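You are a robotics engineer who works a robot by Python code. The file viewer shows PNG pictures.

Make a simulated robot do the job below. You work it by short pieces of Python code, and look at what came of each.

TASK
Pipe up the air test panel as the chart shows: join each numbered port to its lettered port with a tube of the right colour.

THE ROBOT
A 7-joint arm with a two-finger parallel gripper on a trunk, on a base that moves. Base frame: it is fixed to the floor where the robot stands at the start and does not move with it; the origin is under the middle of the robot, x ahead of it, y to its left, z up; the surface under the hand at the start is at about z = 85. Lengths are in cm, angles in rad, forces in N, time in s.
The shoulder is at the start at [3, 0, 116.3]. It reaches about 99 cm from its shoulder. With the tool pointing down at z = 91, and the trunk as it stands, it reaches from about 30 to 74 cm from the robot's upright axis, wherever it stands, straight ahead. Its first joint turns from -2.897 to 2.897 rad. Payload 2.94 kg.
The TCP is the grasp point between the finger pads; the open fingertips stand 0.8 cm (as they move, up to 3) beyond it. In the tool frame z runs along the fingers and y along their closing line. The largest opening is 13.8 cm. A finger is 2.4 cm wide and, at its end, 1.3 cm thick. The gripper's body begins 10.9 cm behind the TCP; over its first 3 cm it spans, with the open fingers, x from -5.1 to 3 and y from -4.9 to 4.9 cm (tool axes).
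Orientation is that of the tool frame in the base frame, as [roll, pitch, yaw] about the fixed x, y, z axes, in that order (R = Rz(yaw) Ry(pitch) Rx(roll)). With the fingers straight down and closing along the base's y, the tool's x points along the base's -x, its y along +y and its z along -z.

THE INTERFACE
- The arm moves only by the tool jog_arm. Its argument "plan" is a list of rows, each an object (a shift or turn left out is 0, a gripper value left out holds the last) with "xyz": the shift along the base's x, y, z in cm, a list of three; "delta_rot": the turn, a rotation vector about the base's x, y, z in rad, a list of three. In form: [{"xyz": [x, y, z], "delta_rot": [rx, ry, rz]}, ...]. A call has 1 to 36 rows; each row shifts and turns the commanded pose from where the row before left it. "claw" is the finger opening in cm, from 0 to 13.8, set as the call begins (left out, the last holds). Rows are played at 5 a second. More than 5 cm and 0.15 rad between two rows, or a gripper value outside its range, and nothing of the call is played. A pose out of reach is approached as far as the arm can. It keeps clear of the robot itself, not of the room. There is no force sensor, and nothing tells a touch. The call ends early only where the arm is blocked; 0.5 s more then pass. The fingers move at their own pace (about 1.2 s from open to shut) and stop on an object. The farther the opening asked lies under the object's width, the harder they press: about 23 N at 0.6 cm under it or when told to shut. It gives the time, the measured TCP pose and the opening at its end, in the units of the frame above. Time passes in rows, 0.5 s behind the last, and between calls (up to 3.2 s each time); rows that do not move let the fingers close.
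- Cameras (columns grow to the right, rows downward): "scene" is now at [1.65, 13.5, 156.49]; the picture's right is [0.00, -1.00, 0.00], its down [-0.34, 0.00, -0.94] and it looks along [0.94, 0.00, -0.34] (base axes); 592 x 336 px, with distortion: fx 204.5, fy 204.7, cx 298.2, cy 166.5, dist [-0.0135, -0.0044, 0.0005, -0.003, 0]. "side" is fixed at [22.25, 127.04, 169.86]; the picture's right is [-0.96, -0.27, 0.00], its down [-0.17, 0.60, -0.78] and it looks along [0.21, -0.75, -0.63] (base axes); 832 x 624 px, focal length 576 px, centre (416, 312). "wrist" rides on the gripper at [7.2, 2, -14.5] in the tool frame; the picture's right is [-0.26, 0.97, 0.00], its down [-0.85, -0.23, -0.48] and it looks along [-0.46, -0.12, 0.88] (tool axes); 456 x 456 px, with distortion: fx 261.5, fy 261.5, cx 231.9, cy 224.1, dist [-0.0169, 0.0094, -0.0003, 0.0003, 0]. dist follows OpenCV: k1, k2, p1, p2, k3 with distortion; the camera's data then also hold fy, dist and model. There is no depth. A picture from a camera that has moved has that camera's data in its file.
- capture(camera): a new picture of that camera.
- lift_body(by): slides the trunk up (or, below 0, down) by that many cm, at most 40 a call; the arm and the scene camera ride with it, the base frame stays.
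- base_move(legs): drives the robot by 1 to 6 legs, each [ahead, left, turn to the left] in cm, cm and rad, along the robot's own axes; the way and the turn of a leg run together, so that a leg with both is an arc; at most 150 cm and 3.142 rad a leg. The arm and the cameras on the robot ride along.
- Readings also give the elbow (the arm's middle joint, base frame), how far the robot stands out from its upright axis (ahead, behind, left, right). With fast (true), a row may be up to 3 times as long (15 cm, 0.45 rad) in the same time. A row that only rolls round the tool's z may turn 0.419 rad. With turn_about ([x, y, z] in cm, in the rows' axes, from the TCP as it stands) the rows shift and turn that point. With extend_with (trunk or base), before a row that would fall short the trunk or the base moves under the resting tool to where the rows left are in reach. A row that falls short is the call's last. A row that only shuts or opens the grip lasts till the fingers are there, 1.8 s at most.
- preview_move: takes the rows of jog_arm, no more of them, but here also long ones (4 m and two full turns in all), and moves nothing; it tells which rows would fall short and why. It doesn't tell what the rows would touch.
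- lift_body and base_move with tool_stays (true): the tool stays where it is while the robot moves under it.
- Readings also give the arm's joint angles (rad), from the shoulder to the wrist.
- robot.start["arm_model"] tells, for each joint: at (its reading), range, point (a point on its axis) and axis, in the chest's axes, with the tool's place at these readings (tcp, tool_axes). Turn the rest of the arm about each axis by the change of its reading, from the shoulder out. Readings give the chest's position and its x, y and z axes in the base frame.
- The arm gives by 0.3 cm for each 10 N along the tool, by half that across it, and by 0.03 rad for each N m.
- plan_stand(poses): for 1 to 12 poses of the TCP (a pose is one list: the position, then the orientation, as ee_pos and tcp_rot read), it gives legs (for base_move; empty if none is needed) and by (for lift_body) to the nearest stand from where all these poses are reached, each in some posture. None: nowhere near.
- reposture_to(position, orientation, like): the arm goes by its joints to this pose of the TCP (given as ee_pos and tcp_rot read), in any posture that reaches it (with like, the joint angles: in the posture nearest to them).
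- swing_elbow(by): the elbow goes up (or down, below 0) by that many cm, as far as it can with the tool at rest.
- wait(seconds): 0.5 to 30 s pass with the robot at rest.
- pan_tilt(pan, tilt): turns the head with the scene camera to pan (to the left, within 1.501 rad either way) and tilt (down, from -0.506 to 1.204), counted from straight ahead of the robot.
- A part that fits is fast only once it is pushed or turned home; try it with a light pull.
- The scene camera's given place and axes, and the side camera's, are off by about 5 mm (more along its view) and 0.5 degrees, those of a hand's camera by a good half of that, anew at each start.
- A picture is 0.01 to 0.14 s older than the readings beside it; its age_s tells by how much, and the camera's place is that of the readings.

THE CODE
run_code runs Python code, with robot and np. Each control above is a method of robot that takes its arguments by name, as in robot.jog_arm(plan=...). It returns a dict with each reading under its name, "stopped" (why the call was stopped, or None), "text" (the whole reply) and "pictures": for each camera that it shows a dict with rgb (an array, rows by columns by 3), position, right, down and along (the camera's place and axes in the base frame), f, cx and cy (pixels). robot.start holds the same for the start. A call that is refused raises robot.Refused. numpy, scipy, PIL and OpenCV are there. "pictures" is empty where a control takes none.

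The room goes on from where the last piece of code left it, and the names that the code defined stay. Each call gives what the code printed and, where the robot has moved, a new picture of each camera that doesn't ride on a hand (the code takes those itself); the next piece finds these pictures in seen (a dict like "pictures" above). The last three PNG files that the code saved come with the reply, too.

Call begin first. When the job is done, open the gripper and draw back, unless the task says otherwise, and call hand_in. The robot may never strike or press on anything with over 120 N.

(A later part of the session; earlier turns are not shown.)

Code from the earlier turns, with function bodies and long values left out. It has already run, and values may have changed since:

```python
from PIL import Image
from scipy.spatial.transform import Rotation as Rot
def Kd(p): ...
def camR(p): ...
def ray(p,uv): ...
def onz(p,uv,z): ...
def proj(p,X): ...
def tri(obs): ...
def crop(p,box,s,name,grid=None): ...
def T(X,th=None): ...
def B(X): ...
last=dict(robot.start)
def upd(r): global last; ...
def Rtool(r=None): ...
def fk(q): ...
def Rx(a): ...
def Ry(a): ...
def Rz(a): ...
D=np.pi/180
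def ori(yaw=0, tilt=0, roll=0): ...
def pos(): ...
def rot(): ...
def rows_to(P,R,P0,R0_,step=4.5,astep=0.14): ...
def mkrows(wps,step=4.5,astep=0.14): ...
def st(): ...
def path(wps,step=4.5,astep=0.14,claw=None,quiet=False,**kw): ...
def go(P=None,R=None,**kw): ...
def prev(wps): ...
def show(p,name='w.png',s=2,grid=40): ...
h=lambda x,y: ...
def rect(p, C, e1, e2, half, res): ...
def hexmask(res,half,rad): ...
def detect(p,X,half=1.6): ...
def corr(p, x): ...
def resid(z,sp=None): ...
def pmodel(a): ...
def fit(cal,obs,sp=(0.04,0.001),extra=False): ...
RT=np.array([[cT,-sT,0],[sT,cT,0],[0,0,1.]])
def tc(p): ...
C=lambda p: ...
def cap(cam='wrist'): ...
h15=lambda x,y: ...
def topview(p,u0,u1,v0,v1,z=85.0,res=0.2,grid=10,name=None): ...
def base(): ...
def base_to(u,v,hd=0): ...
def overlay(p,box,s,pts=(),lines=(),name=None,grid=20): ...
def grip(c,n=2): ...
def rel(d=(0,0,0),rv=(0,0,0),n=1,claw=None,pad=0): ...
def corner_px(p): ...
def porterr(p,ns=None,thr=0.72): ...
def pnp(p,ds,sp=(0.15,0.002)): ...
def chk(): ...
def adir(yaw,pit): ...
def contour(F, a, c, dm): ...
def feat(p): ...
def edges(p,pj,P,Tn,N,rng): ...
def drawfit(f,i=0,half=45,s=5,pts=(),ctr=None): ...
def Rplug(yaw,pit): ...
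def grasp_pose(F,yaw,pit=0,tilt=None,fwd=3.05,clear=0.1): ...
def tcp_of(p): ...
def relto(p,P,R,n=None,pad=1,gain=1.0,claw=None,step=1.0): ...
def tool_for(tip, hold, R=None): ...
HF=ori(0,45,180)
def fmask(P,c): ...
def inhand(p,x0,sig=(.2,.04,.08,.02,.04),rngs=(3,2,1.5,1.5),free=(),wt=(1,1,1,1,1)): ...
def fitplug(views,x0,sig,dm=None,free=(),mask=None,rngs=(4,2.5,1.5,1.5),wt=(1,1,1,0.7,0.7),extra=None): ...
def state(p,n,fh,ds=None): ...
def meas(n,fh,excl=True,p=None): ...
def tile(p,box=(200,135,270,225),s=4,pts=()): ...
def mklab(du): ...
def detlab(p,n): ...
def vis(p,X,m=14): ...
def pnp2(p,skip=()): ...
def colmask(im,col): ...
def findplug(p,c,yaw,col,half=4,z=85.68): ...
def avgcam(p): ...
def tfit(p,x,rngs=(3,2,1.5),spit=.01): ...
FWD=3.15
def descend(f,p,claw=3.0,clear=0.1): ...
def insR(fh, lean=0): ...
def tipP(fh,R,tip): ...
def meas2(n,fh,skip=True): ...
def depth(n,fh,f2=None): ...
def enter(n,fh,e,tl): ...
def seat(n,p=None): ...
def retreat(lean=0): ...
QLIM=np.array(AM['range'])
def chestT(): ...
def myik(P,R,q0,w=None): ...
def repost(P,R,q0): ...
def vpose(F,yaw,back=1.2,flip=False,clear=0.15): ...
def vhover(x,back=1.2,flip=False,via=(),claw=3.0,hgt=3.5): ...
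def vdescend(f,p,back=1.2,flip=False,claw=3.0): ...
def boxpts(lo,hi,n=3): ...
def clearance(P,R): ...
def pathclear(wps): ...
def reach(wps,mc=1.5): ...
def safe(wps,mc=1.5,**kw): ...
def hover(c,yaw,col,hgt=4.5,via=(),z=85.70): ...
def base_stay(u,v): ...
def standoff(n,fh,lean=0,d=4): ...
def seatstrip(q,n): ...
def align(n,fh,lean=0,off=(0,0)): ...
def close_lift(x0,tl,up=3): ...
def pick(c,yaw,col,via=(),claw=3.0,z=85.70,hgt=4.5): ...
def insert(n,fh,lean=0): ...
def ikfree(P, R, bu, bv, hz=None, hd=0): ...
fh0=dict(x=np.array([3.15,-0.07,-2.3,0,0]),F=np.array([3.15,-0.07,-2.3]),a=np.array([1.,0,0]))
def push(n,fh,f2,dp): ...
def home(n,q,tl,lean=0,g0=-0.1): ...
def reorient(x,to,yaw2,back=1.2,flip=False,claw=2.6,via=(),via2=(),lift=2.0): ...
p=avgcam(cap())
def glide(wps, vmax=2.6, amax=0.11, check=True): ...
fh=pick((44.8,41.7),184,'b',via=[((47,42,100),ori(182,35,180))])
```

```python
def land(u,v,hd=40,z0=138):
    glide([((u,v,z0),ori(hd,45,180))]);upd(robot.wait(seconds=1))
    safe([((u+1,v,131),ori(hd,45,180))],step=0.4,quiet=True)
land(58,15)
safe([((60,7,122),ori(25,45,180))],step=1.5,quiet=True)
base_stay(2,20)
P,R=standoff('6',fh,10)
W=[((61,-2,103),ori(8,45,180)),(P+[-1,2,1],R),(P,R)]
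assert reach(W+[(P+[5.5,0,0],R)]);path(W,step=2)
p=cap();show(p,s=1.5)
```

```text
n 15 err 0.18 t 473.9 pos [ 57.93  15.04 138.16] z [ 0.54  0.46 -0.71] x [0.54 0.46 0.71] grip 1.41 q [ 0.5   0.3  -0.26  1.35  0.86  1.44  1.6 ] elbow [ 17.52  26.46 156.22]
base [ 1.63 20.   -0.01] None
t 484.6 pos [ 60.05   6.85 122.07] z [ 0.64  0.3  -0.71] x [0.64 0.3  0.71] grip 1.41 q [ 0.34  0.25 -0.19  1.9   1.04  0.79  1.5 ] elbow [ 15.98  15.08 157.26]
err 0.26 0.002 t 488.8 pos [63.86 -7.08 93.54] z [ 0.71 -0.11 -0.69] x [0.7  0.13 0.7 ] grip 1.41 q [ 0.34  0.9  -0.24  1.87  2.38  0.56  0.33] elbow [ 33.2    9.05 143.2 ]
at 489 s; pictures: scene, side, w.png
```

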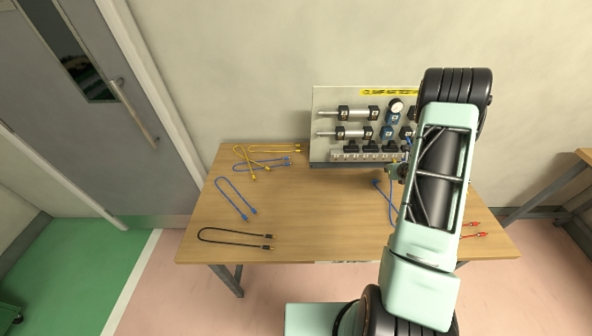

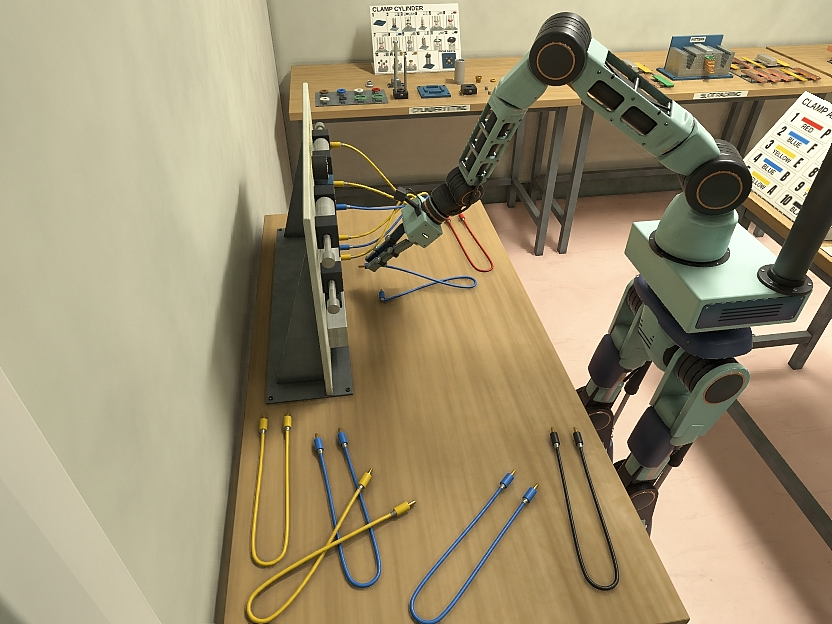

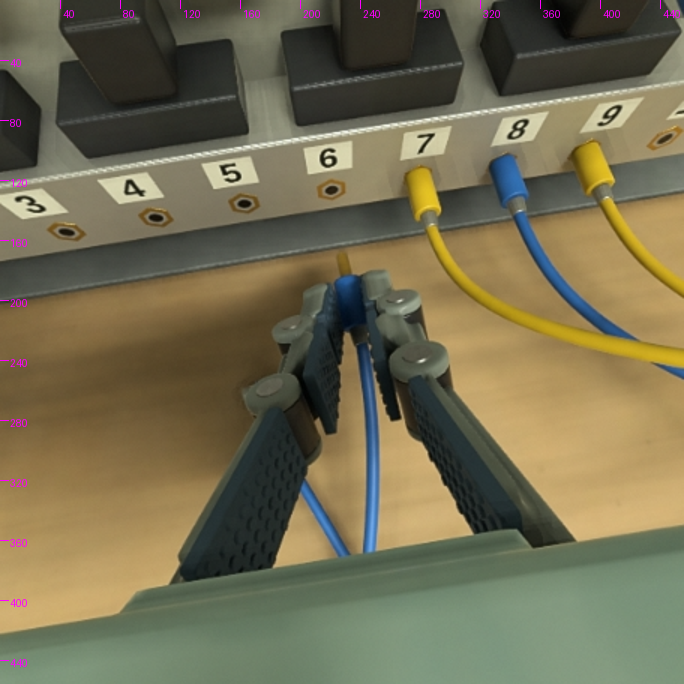

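```python
def putdown(fh,c,yaw,via=()):
    y=yaw*D;R=ori(yaw,45,180);F=np.array([c[0]+1.2*np.cos(y),c[1]+1.2*np.sin(y),85.78]);P=F-Rz(y)@fh['F']
    safe(list(via)+[(P+[0,0,2],R)],step=2,quiet=True);p=avgcam(cap());relto(p,P,R,step=0.7);grip(3.2);rel((0,0,5),n=3)
putdown(fh,(56,28),30,via=[((58,2,96),ori(5,45,180)),((52,20,95),ori(25,45,180))])
safe([((54,16,108),ori(30,15,180))],claw=13.8);upd(robot.wait(seconds=1.5))
p=avgcam(cap());topview(p,28,76,-15,40,z=85.68,res=0.07,grid=5,name='b.png')
```

```text
err 0.42 0.006 t 498.6 pos [ 54.24  15.67 108.09] z [ 0.23  0.13 -0.97] x [0.84 0.48 0.26] grip 13.78 q [-0.12  0.38 -0.35  1.96  0.49  0.69  2.07] elbow [ 21.15  20.7  155.32]
at 500 s; pictures: scene, side, b.png
```

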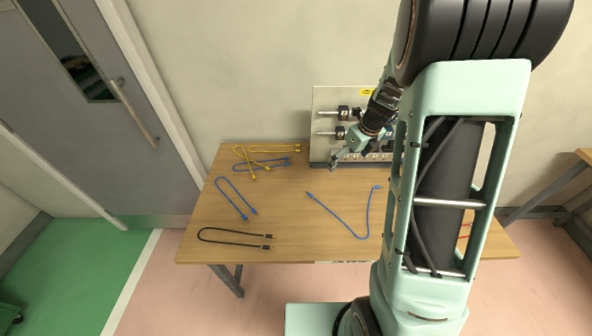

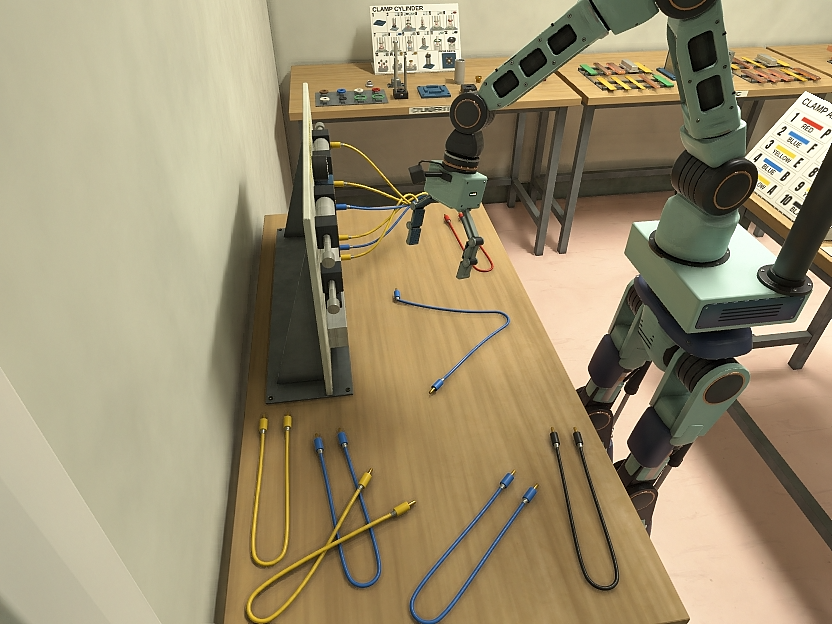

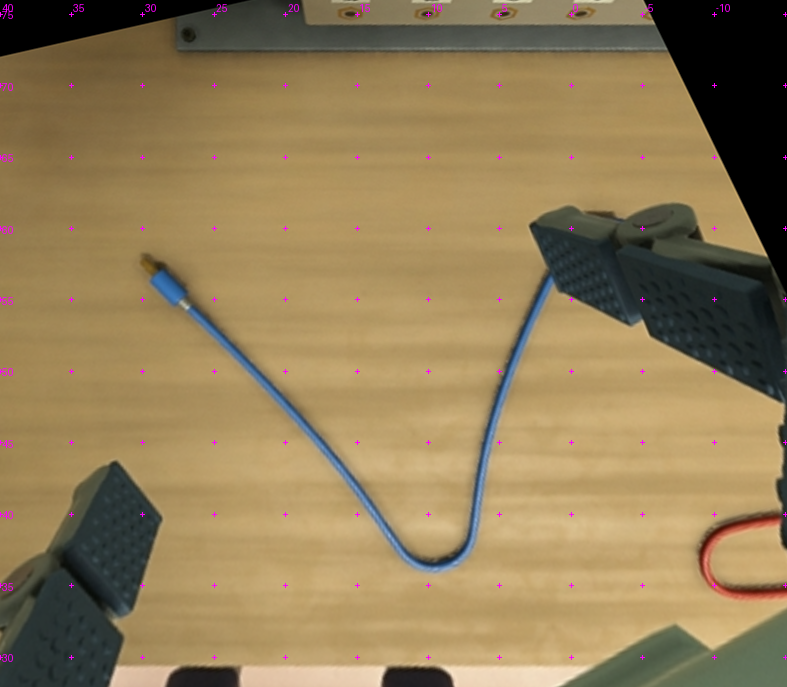

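```python
def showik(poses,bu=None,bv=None):
    b=base();bu=b[0] if bu is None else bu;bv=b[1] if bv is None else bv
    for P,R in poses: a,bb,e=ikfree(P,R,bu,bv);print(np.round(np.array(P,float)),a,bb,e)
def repost2(P,R,br):
    b=base();a,bb,e=ikfree(P,R,b[0],b[1],hd=b[2]/D);q=a.copy()
    if br=='B': q[4:]=bb
    r=upd(robot.reposture_to(position=B(P).tolist(),orientation=Rot.from_matrix(RT@R).as_euler('xyz').tolist(),like=np.clip(q,QLIM[:,0],QLIM[:,1]).tolist()));print(r['stopped'],end=' ');st()
showik([((52,12,118),ori(-70,35,180)),grasp_pose((60.3,-4,85.7),-85*D),((60,0,96),ori(-40,45,180)),standoff('6',fh0,25,0)],2,8)
safe([((48,16,120),ori(20,15,180))],quiet=True)
base_to(2,10)
repost2((48,10,120),ori(-70,35,180),'B')
f,p=hover((60.3,-3),-85,'b')
Image.fromarray(drawfit(f,half=70,s=4)).save('a.png')
```

```text
[ 52.  12. 118.] [-0.42  0.31  0.    1.83 -0.68  1.15 -1.17] [ 2.47 -1.15  1.97] 0.0
[60. -1. 88.] [-0.19  1.11  0.    1.5  -1.04  0.96 -0.66] [ 2.11 -0.96  2.49] 0.0
[60.  0. 96.] [-0.11  0.73  0.    2.1  -2.03  0.61 -0.4 ] [ 1.11 -0.61  2.74] 0.0
[68. -6. 93.] [ 0.14  0.9   0.    1.94 -2.78  0.58 -0.73] [ 0.36 -0.58  2.42] 0.0
err 0.55 0.005 t 501.2 pos [ 48.03  16.46 119.69] z [ 0.25  0.08 -0.97] x [0.91 0.33 0.26] grip 13.78 q [-0.29  0.02 -0.45  2.02  0.17  0.87  2.54] elbow [  8.89  19.71 158.84]
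base [1.97 9.59 0.  ] None
None t 507.0 pos [ 48.02  10.02 119.97] z [ 0.19 -0.54 -0.82] x [ 0.28 -0.77  0.57] grip 13.78 q [-0.44  0.15 -0.07  1.98  2.47 -1.13  1.93] elbow [ 13.43  13.34 157.99]
err 0.16 0.005 t 509.5 pos [60.06 -1.14 92.69] z [ 0.06 -0.7  -0.71] x [ 0.06 -0.71  0.7 ] grip 5.55 q [-0.26  1.   -0.15  1.58  2.24 -0.89  2.36] elbow [ 36.3   17.47 139.37]
plug [59.95 -3.53 85.7 ] -93.35517184865238 30.0 seg [59.95 -3.65] -92.65000035295061
at 510 s; pictures: scene, side, a.png
```

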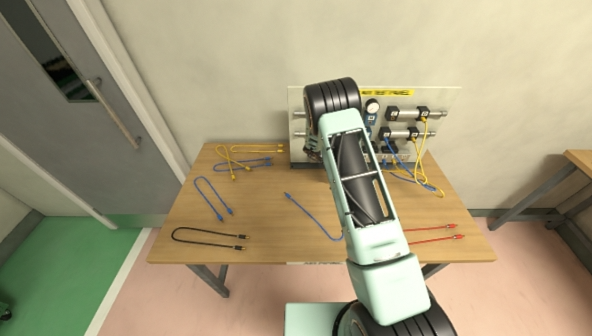

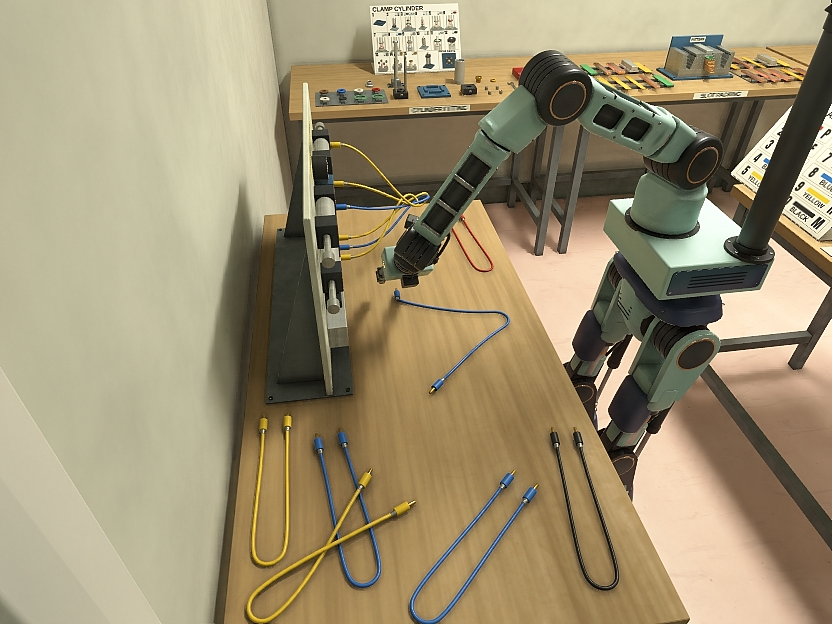

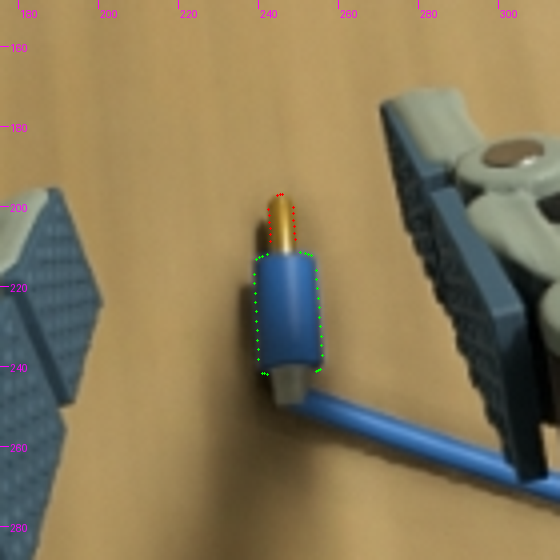

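```python
x0,tl=descend(f,p,clear=0.03);fh=close_lift(x0,tl)
P,R=standoff('6',fh,22)
W=[((60,-1,95),ori(-40,45,180)),(P+[-1,2,1],R),(P,R)]
assert reach(W+[(P+[5.5,0,0],R)]);path(W,step=2)
insert('6',fh,22)
retreat(22)
safe([((56,10,108),ori(10,25,180))],claw=13.8);upd(robot.wait(seconds=1))
p=avgcam(cap());topview(p,28,76,-15,40,z=85.68,res=0.08,grid=5,name='b.png')
```

```text
h 2.0 in hand [ 3.09 -0.1  -4.3 ] yaw -0.7 26.0 z 89.99
 h 0.45 in hand [ 3.19  0.06 -2.72] yaw -0.1 27.0 z 88.40
 h 0 in hand [ 3.11  0.02 -2.2 ] yaw 0.2 28.0 z 87.91
grip 1.39 1.39 held [ 3.06 -0.06 -2.21] [ 0.3  -0.47] 28.0
err 0.27 0.007 t 518.5 pos [64.12 -6.41 92.88] z [ 0.72 -0.27 -0.65] x [0.7  0.26 0.67] grip 1.39 q [ 0.21  0.85 -0.03  2.07  0.15 -0.65  2.62] elbow [ 34.14   3.71 143.89]
held [ 3.11 -0.09 -2.2 ] [1.28 0.08] 25.0
held [ 3.1  -0.1  -2.21] [ 0.39 -0.19] 29.0
[-2.08  0.01  0.07] [-1.37 -0.08  0.02] [-0.52  0.02  0.04] [-0.25 -0.01  0.01] [-0.1  0.1] 9 0.06
enter: depth 0.36 [0.34 0.02 0.09] [-0.   0.2] [ 0.02 -0.   -0.01] [0.01 0.05]
 push depth 0.52 lag 0.30 [ 0.49 -0.05 -0.06] slip 0.03
 push depth 0.84 lag 0.44 [ 0.8  -0.06 -0.09] slip 0.04
 push depth 0.94 lag 0.74 [ 0.9  -0.06 -0.08] slip 0.04
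 push depth 1.39 lag 0.55 [ 1.4  -0.03  0.09] slip -0.01
 seat -0.103 28.0
 home -0.026 lag 0.66 1.39
 home -0.034 lag 1.08 1.39
 SEAT 6 -0.036 26.0
err 0.45 0.007 t 535.0 pos [ 56.26  10.27 107.76] z [ 0.42  0.07 -0.9 ] x [0.89 0.16 0.43] grip 13.81 q [-0.04  0.3  -0.1   2.12  0.38  0.31  2.59] elbow [ 19.19  10.03 156.39]
at 536 s; pictures: scene, side, pick.png, a.png, b.png
```

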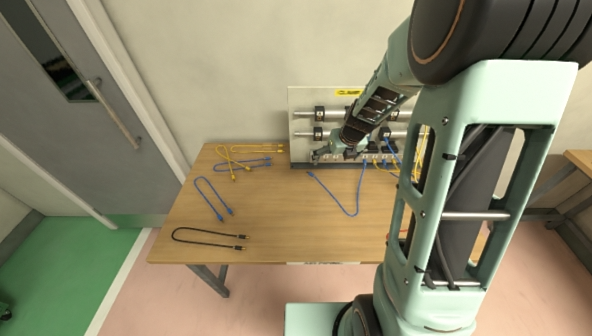

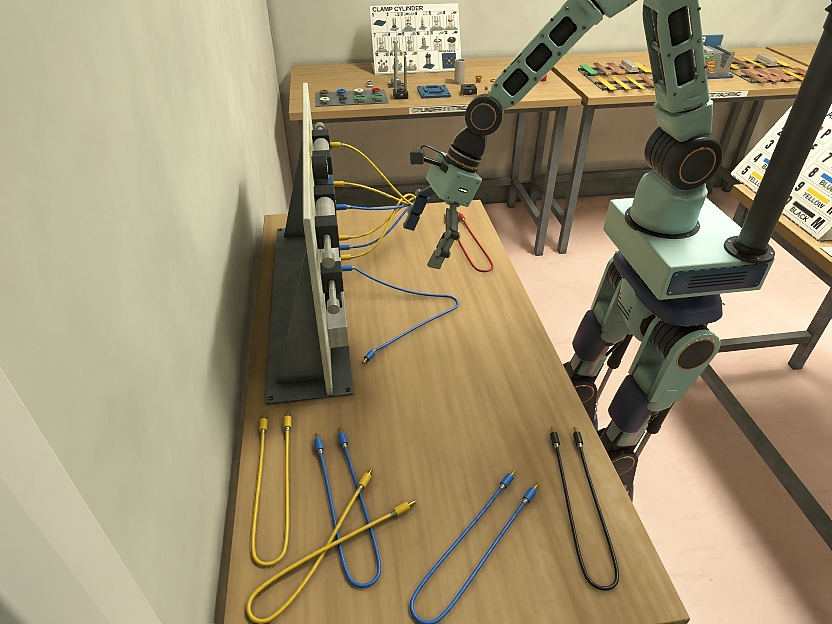

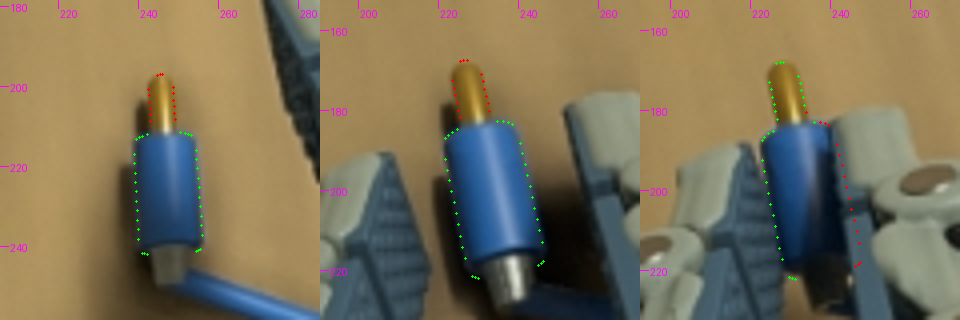

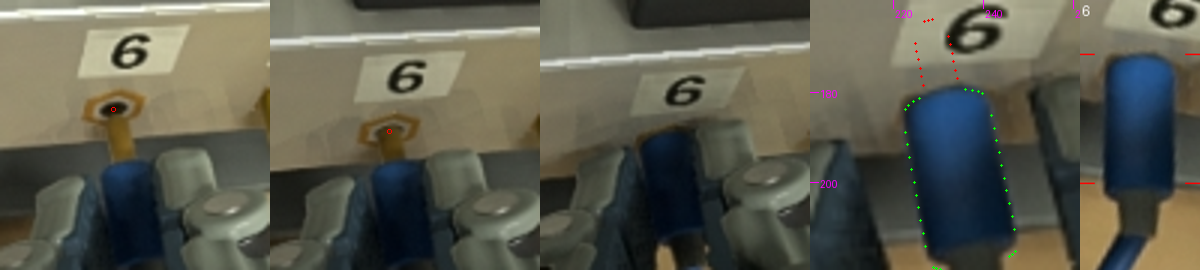

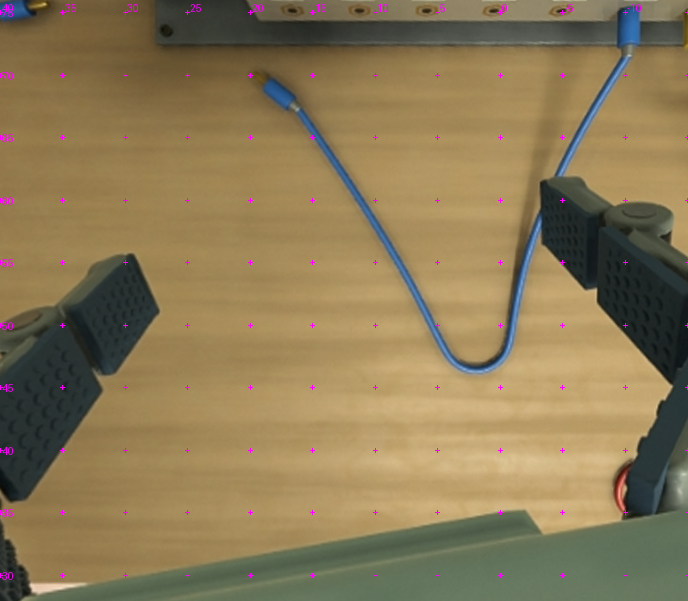

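```python
def hover(c,yaw,col,hgt=4.5,via=(),z=85.70,bk=0.0):
    yaw=yaw*D;F=np.array([c[0]+1.2*np.cos(yaw),c[1]+1.2*np.sin(yaw),z])
    P,R=grasp_pose(F,yaw)
    wps=list(via)+[(P+[0,0,hgt]-bk*hgt*adir(yaw,0),R)]
    assert reach(wps+[(P,R)])
    path(wps,claw=5.5,step=3.5,quiet=True);upd(robot.wait(seconds=0.5));st()
    p=avgcam(cap());x=findplug(p,np.array(c,float),yaw,col,z=z)
    if x is None: show(p,s=1.5);raise Exception('no plug')
    f=tfit(p,x);print('plug',f['F'],'%.1f'%(f['x'][3]/D),f['inl']);assert f['inl']>=18
    return f,p
def descend(f,p,claw=3.0,clear=0.03,bk=0.0):
    tl=[drawfit(f,half=40,s=4)];grip(claw,1)
    def look(f):
        p=avgcam(cap());f=tfit(p,f['x']);Pt,Rt=tcp_of(p);return p,f,Pt,HF@Rt.T@(f['F']-Pt),HF@Rt.T@f['a']
    for hh in (2.0,0.45,0):
        P,R=grasp_pose(f['F'],f['x'][3],f['x'][4],fwd=FWD,clear=clear);assert clearance(P,R)>0.8
        r=relto(p,P+[0,0,hh]-(bk*hh*f['a'] if hh>1 else 0),R)
        assert not r['stopped'];p,f,Pt,x,a=look(f);assert f['inl']>=14
    for k in range(2):
        if abs(x[0]-FWD)>0.16 or abs(x[1]+0.07)>0.3 or x[2]<-2.42:
            P,R=grasp_pose(f['F'],f['x'][3],f['x'][4],fwd=FWD,clear=clear);relto(p,P,R,gain=0.7);p,f,Pt,x,a=look(f)
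    print(' in hand',x,'yaw %.1f'%(np.arctan2(a[1],a[0])/D),f['inl'],'z %.2f'%Pt[2])
    tl.append(drawfit(f,half=40,s=4))
    return np.array([x[0],-0.07,x[2],0,np.arcsin(a[2])]),tl
def close_lift(x0,tl,up=3,d=(0,0)):
    grip(0,3);w=last['grip_width']
    rel((*d,up),n=3,pad=1);p=cap();fh=inhand(p,x0,sig=(.2,.06,.04,.04,.02));fh['up']=x0[2];fh['pit']=x0[4]
    print('grip',w,last['grip_width'],'held',fh['x'][:3],fh['x'][3:]/D,fh['inl'])
    tl=tl+[drawfit(fh,half=40,s=4)];Image.fromarray(np.hstack(tl)).save('pick.png')
    assert 1.25<last['grip_width']<1.55 and fh['inl']>=16
    return fh
def pick(c,yaw,col,via=(),claw=3.0,z=85.70,hgt=4.5,bk=0.0):
    f,p=hover(c,yaw,col,via=via,z=z,hgt=hgt,bk=bk);x0,tl=descend(f,p,claw=claw,bk=bk);return close_lift(x0,tl,d=(-3*bk,0))
fh=pick((68.7,17.8),48,'b',via=[((60,12,100),ori(45,35,180))],bk=0.7)
P,R=standoff('C',fh)
W=[((61,12,102),ori(35,45,180)),((60,-2,115),ori(12,45,180)),(P,R)]
assert reach(W+[(P+[5.5,0,0],R)]);path(W,step=2)
insert('C',fh)
retreat()
```

```text
t 538.5 pos [65.12 14.05 92.75] z [ 0.47  0.53 -0.71] x [0.48 0.52 0.71] grip 5.5 q [0.81 1.13 0.79 1.81 0.45 0.14 1.39] elbow [ 30.08 -13.2  136.09]
plug [69.17 18.49 85.7 ] 51.5 30.0
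 in hand [ 3.16 -0.03 -2.3 ] yaw 0.3 30.0 z 88.01
grip 1.38 1.38 held [ 3.25 -0.1  -2.31] [-1.1  -0.28] 27.0
err 0.28 0.005 t 549.5 pos [ 63.61 -13.64 116.13] z [ 0.71  0.01 -0.7 ] x [0.7  0.01 0.71] grip 1.38 q [1.03 0.44 0.59 1.89 0.71 0.25 1.93] elbow [ 16.31  -4.83 154.35]
held [ 3.26 -0.07 -2.3 ] [-0.43 -0.12] 20.0
held [ 3.26 -0.06 -2.3 ] [-0.61 -0.04] 23.0
[-1.96 -0.02  0.04] [-1.27 -0.07  0.13] [-0.55 -0.03 -0.11] [-0.31 -0.06 -0.09] [-0.2   0.03 -0.  ] [-0.2 -0.2] 7 0.08
enter: depth 0.34 [ 0.35  0.05 -0.02] [-0.3 -0.4] [-0.01  0.   -0.  ] [-0.24  0.1 ]
 push depth 0.73 lag 0.05 [0.75 0.03 0.05] slip -0.02
 push depth 0.95 lag 0.27 [0.98 0.02 0.05] slip -0.03
 push depth 1.09 lag 0.51 [ 1.14 -0.03  0.02] slip -0.05
 push depth 1.50 lag 0.39 [ 1.56 -0.03 -0.04] slip -0.06
 seat -0.032 24.0
 home -0.024 lag 0.86 1.4
 SEAT C -0.037 21.0
at 565 s; pictures: scene, side, pick.png, a.png
```

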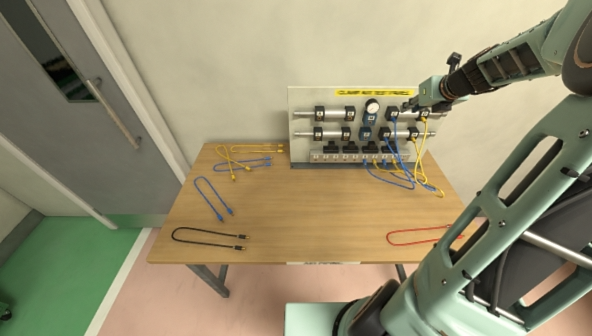

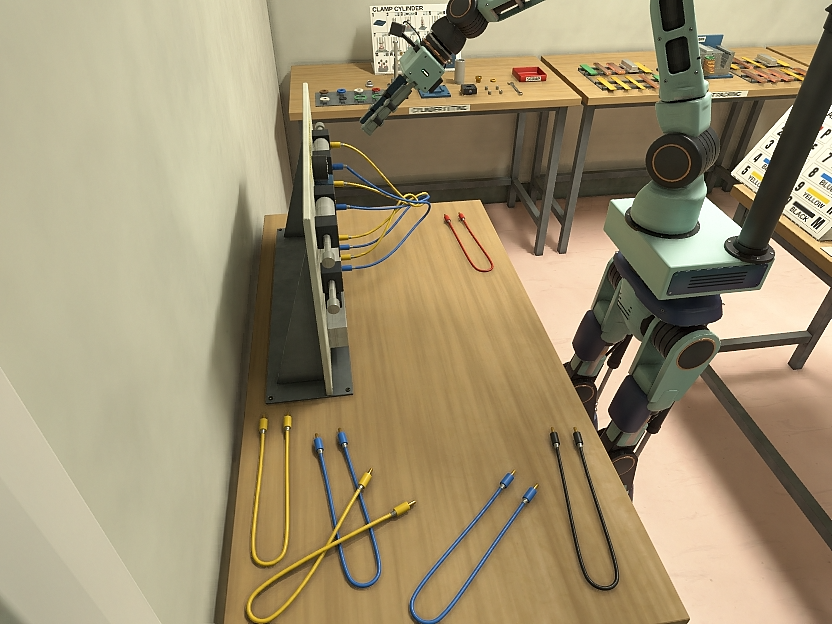

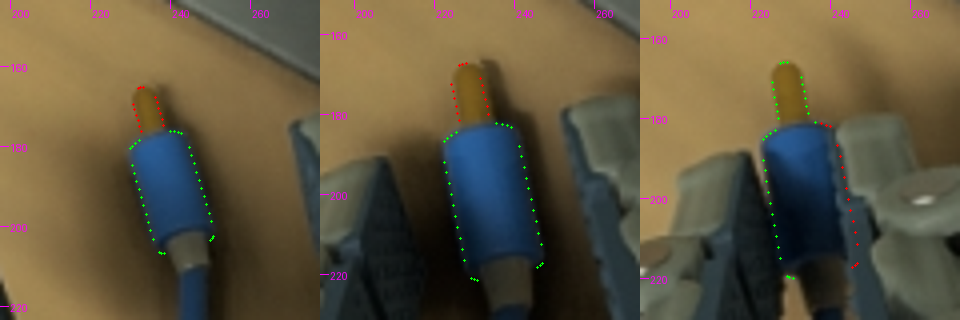

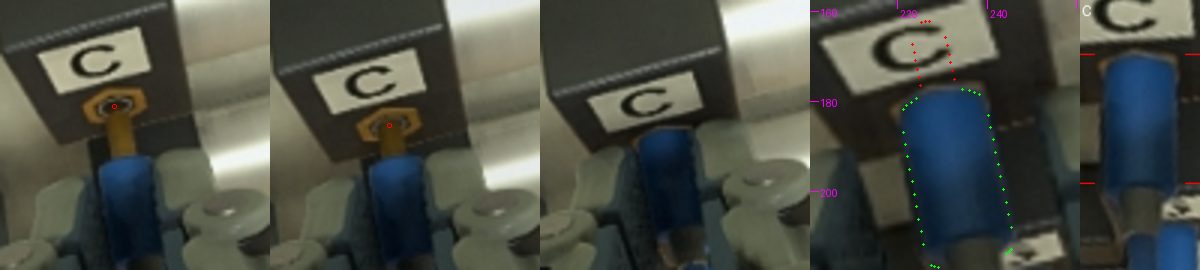

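```python
safe([((50,-5,128),ori(20,25,180))],quiet=True)
base_to(6,48)
repost2((55,50,120),ori(170,5,180),'A')
safe([((62,52,108),ori(200,0,180))],claw=13.8);upd(robot.wait(seconds=0.5))
p=avgcam(cap());topview(p,28,97,25,80,z=85.68,res=0.08,grid=5,name='b.png')
x=findplug(p,np.array([72.,48.5]),-124*D,'y');print(x,x[3]/D)
```

```text
base [ 5.96 47.32  0.  ] None
None t 572.9 pos [ 55.1   50.22 119.85] z [-0.08  0.01 -1.  ] x [-0.98  0.17  0.08] grip 2.81 q [-0.04  0.31  0.02  1.62  0.01  1.29  0.23] elbow [ 23.5   47.7  156.02]
err 0.44 0.006 t 574.4 pos [ 61.72  51.7  108.16] z [-0.01  0.   -1.  ] x [-0.94 -0.34  0.  ] grip 13.78 q [-0.    0.56  0.11  1.6  -0.07  0.99 -0.21] elbow [ 31.29  47.85 151.73]
[71.41 47.46 85.68 -2.06  0.  ] -118.10387546945914
at 575 s; pictures: scene, side, b.png
```

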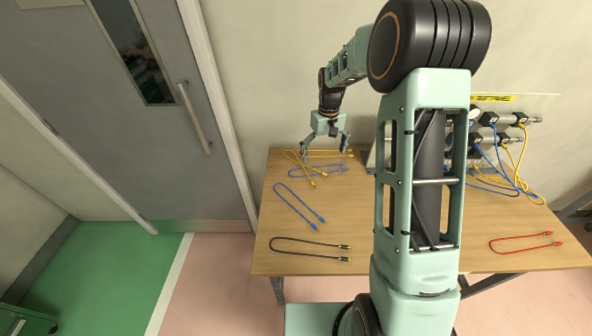

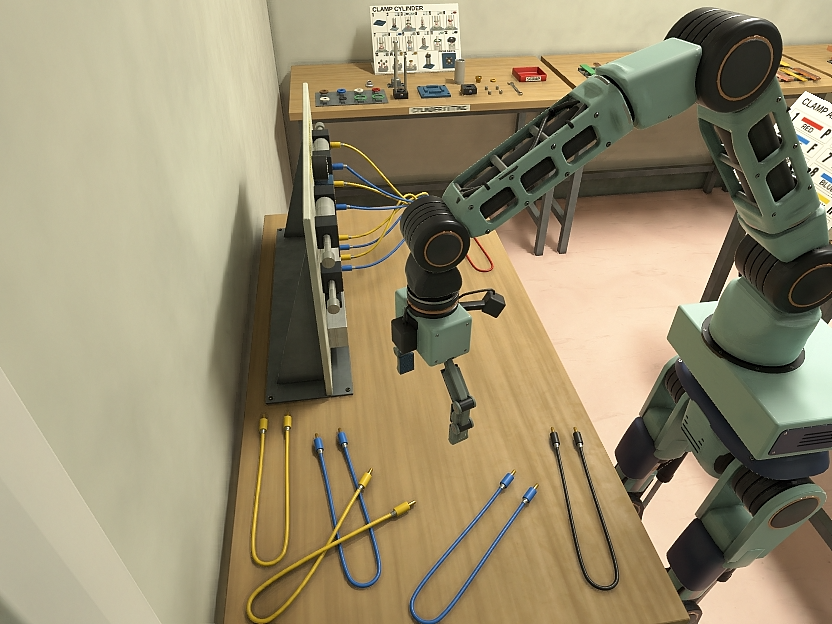

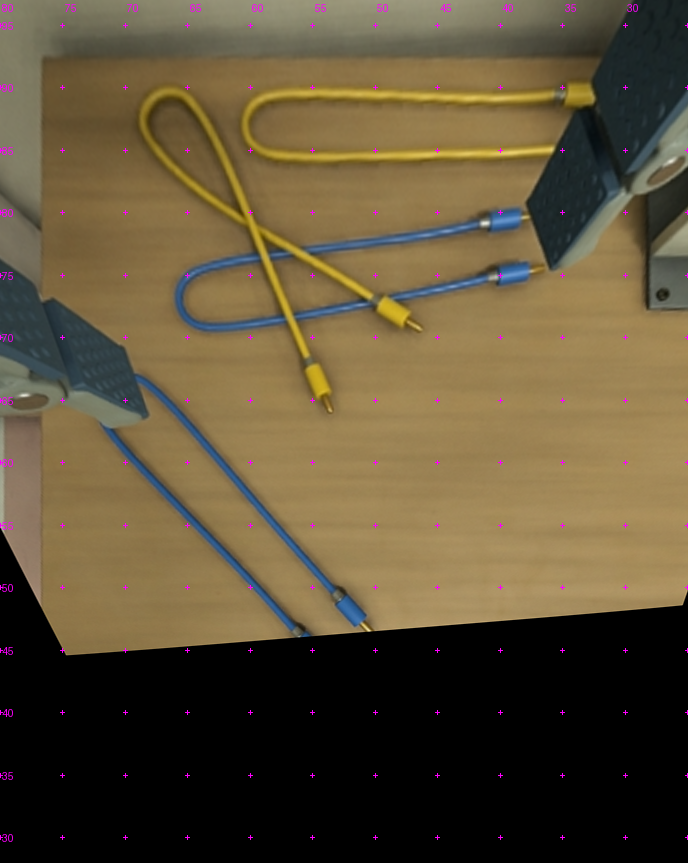

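```python
def vgrab(x,back=1.2,claw=2.8,via=(),flip=False):
    f,p=vhover(x,back,flip,via=via);assert f['inl']>=16;tl=vdescend(f,p,back,flip,claw)
    grip(0,3);rel((0,0,2),n=2,pad=1);tl.append(np.array(overlay(cap(),(180,150,280,250),4)))
    Image.fromarray(np.hstack(tl)).save('reo.png');print('grip',last['grip_width']);assert 1.2<last['grip_width']<1.6
def vput(c,yaw,back=1.2,via=()):
    y=yaw*D;F=np.array([c[0]+1.2*np.cos(y),c[1]+1.2*np.sin(y),85.7]);P,R=vpose(F,y,back)
    safe(list(via)+[(P+[0,0,2],R)],step=2,astep=0.1,quiet=True);p=avgcam(cap());relto(p,P+[0,0,0.05],R,step=0.8);grip(3.2);rel((0,0,5),n=3)
x=findplug(p,np.array([66.7,54.6]),199*D,'y');print(x,x[3]/D)
vgrab(x)
glide([((62,52,102),ori(195,0,180)),((52,46,125),ori(160,0,180)),((50,40,138),ori(110,0,180))])
```

```text
[65.36 54.12 85.68  3.55  0.  ] 203.44282452166473
err 0.40 0.006 t 576.4 pos [66.22 54.54 91.31] z [ 0. -0. -1.] x [-0.92 -0.4  -0.  ] grip 5.52 q [-0.06  0.93  0.09  1.46 -0.11  0.75 -0.2 ] elbow [ 39.97  49.73 141.77]
[65.51 54.18 85.68] 202.64332201085023 27.0
[ 0.1  -0.    0.12]
grip 1.4
n 29 err 0.14 t 587.7 pos [ 49.9   40.04 138.08] z [ 0. -0. -1.] x [-0.34  0.94 -0.  ] grip 1.4 q [ 0.03  0.09 -0.16  1.38  0.01  1.67  1.04] elbow [ 15.99  46.56 159.02]
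at 588 s; pictures: scene, side, reo.png
```

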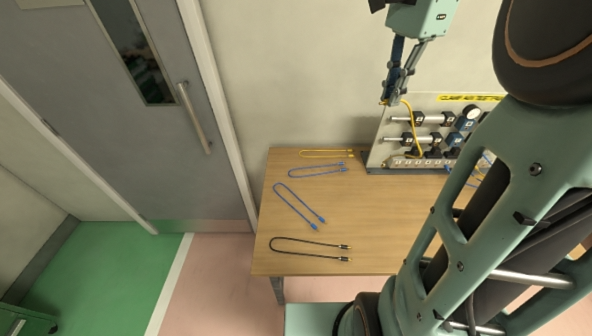

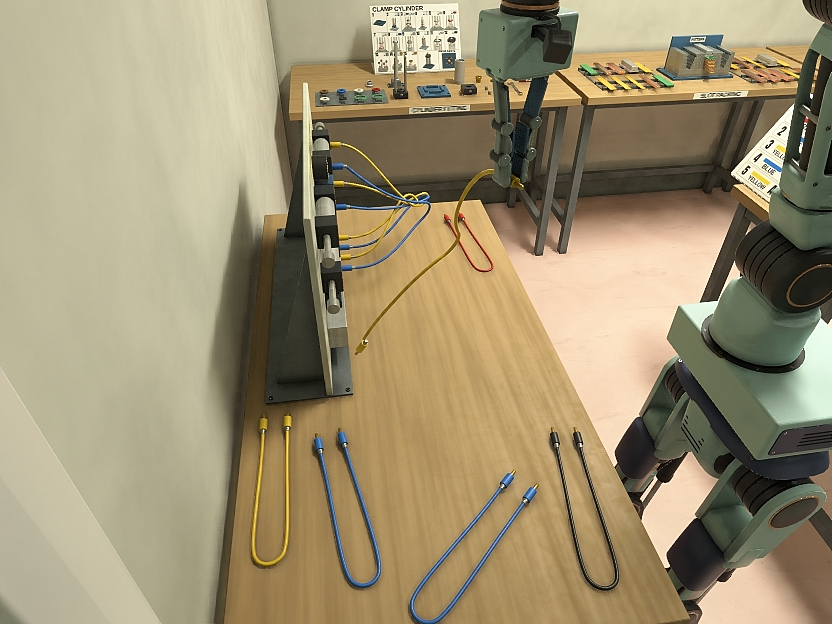

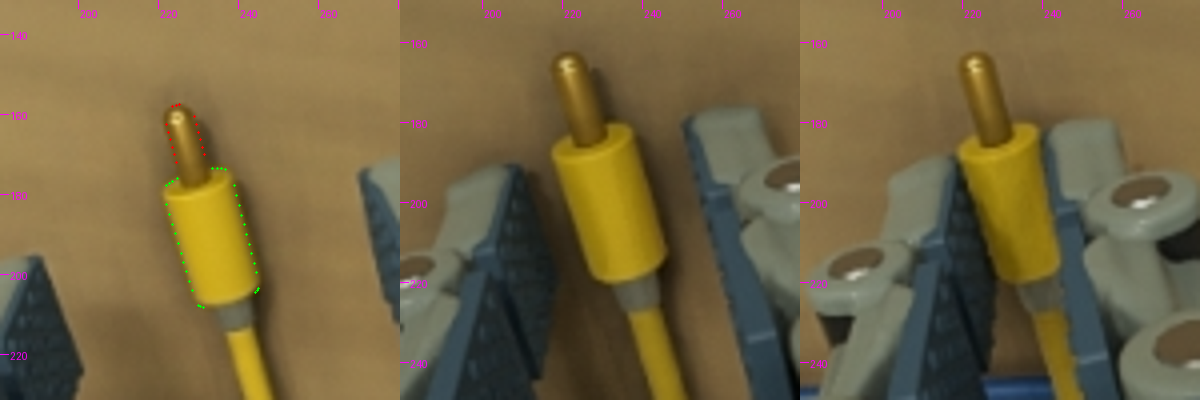

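```python
safe([((49,40,134),ori(110,0,180))],step=0.4,quiet=True);upd(robot.wait(seconds=1))
glide([((52,30,138),ori(70,0,180))],vmax=1.5,amax=0.07)
r=upd(robot.base_move(legs=[[-3,-20,0]]));print(base());st()
glide([((55,14,138),ori(35,0,180))],vmax=1.5,amax=0.07);upd(robot.wait(seconds=2))
safe([((55,15,131),ori(35,0,180))],step=0.4,quiet=True)
safe([((55,22,116),ori(35,0,180))],step=1.5,quiet=True)
```

```text
n 17 err 0.20 t 598.5 pos [ 52.19  29.94 138.04] z [-0.  0. -1.] x [0.34 0.94 0.  ] grip 1.4 q [ 0.16  0.26 -0.3   1.18  0.08  1.72  1.48] elbow [ 20.67  44.05 156.91]
[ 2.87 28.   -0.  ]
t 601.1 pos [ 49.17  11.01 138.12] z [-0.  0. -1.] x [0.34 0.94 0.  ] grip 1.4 q [ 0.16  0.26 -0.3   1.18  0.08  1.72  1.48] elbow [ 18.51  25.19 157.02]
n 15 err 0.15 t 604.6 pos [ 54.93  13.87 138.  ] z [ 0.  0. -1.] x [0.82 0.57 0.  ] grip 1.4 q [ 0.07  0.41 -0.37  0.97  0.15  1.78  2.15] elbow [ 23.8   25.82 154.56]
err 0.42 0.009 t 613.4 pos [ 55.26  21.72 116.16] z [ 0. -0. -1.] x [0.82 0.57 0.  ] grip 1.4 q [-0.12  0.39 -0.32  1.64  0.13  1.13  2.3 ] elbow [ 22.86  29.16 154.97]
at 613 s; pictures: scene, side
```

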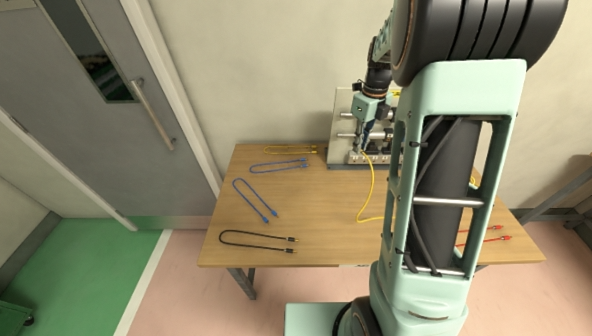

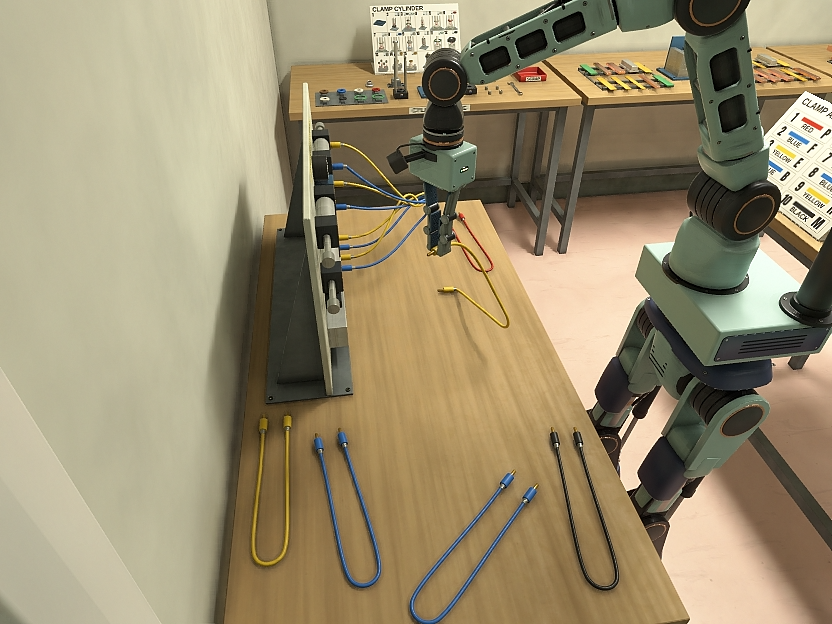

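```python
vput((58,28),25,via=[((58,27,100),ori(28,0,180))])
safe([((46,8,106),ori(10,15,180))],claw=13.8);upd(robot.wait(seconds=1))
p=avgcam(cap());topview(p,28,76,-15,40,z=85.68,res=0.08,grid=5,name='b.png')
x=findplug(p,np.array([50.,-4.]),0,'y',half=8);print(x)
```

```text
err 0.53 0.005 t 617.6 pos [57.66 27.74 89.81] z [-0. -0. -1.] x [ 0.9   0.43 -0.  ] grip 1.4 q [-0.16  0.86 -0.22  1.71  0.29  0.61  2.48] elbow [ 35.5   32.24 143.96]
err 0.20 0.004 t 622.2 pos [ 46.13   8.14 105.94] z [ 0.25  0.05 -0.97] x [0.95 0.16 0.26] grip 13.8 q [ 0.33  0.3  -0.28  2.13  0.49  0.59  1.99] elbow [ 19.04  22.96 156.32]
[49.46 -0.   85.68  0.1   0.  ]
at 623 s; pictures: scene, side, b.png
```

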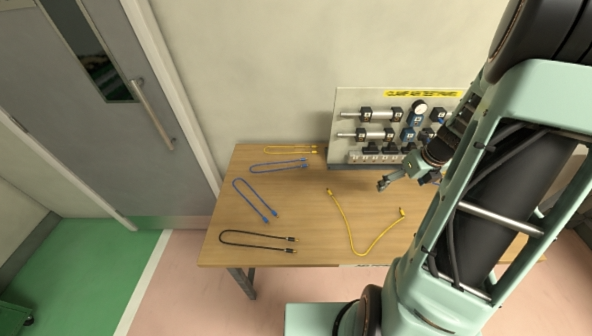

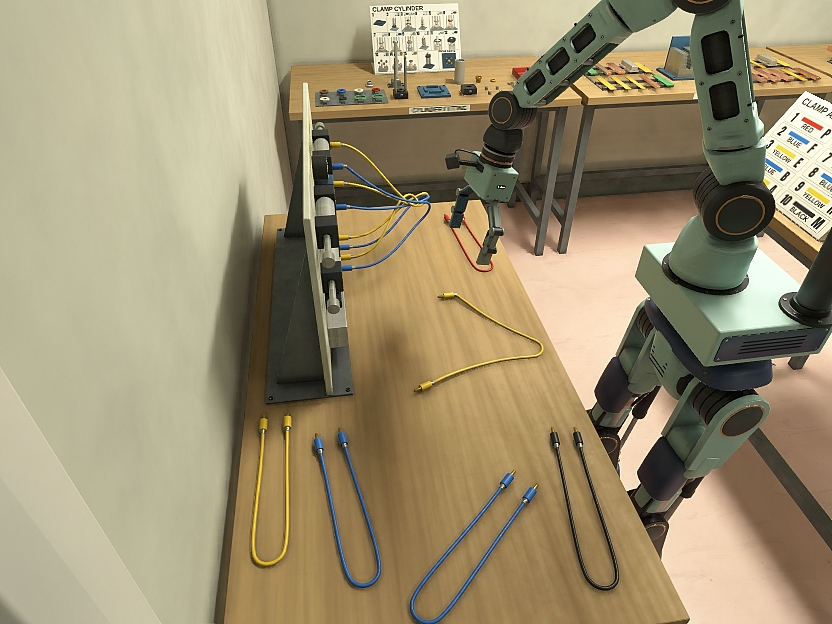

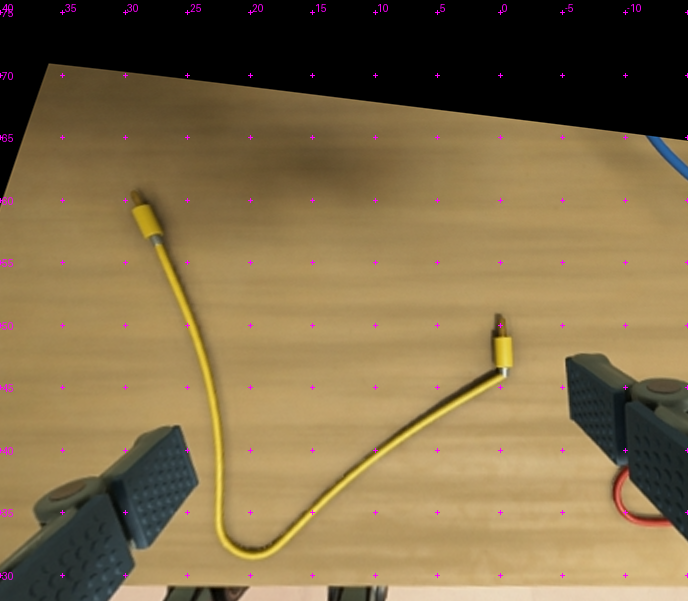

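```python
fh=pick((48.1,-0.2),3,'y',via=[((46,1,99),ori(8,38,180))])
P,R=standoff('5',fh,0)
W=[((58,-1,95),ori(3,45,180)),(P,R)]
assert reach(W+[(P+[5.5,0,0],R)]);path(W,step=2)
insert('5',fh,0)
retreat(0)
def survey(P,R,box,name='b.png',res=0.08):
    safe([(P,R)],claw=13.8,quiet=True);upd(robot.wait(seconds=1));p=avgcam(cap());topview(p,*box,z=85.68,res=res,grid=5,name=name);return p
p=survey((57,16,108),ori(15,25,180),(28,76,-10,45))
```

```text
err 0.42 0.011 t 624.6 pos [46.03 -0.46 92.87] z [ 0.71  0.04 -0.7 ] x [0.7  0.04 0.71] grip 5.51 q [1.13 0.79 0.18 2.21 1.98 0.62 0.12] elbow [ 18.56   3.09 146.  ]
t 625.1 pos [46.03 -0.46 92.86] z [ 0.71  0.04 -0.7 ] x [0.7  0.04 0.71] grip 5.51 q [1.13 0.79 0.18 2.21 1.98 0.61 0.12] elbow [ 18.46   3.19 146.04]
plug [49.11 -0.28 85.7 ] 2.5 30.0
 in hand [ 3.09 -0.02 -2.33] yaw 0.5 28.0 z 88.04
grip 1.37 1.37 held [ 3.2  -0.03 -2.34] [ 0.4  -0.19] 30.0
err 0.27 0.005 t 633.4 pos [63.88 -2.53 93.42] z [ 0.71 -0.   -0.7 ] x [ 0.7  -0.    0.71] grip 1.37 q [0.92 0.94 0.31 1.77 2.02 0.32 0.39] elbow [ 25.61   4.15 141.61]
held [ 3.19 -0.04 -2.34] [0.55 0.4 ] 30.0
held [ 3.19 -0.02 -2.34] [1.06 0.24] 28.0
[-2.07 -0.06  0.01] [-1.29 -0.06 -0.06] [-0.6   0.06  0.02] [-0.17 -0.04  0.02] [ 0.  -0.1] 9 0.04
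enter: depth 0.35 [0.33 0.01 0.04] [ 0.  -0.2] [ 0.02  0.01 -0.  ] [0.28 0.21]
 push depth 0.71 lag 0.07 [0.71 0.01 0.04] slip 0.00
 push depth 0.86 lag 0.38 [ 0.85  0.   -0.08] slip 0.01
 push depth 0.97 lag 0.67 [ 0.96  0.   -0.07] slip 0.01
 push depth 1.53 lag 0.49 [ 1.44 -0.    0.01] slip 0.09
 seat 0.058 30.0
 home -0.066 lag 0.78 1.4
 home -0.072 lag 1.14 1.4
 SEAT 5 -0.066 26.0
at 651 s; pictures: scene, side, pick.png, a.png, b.png
```

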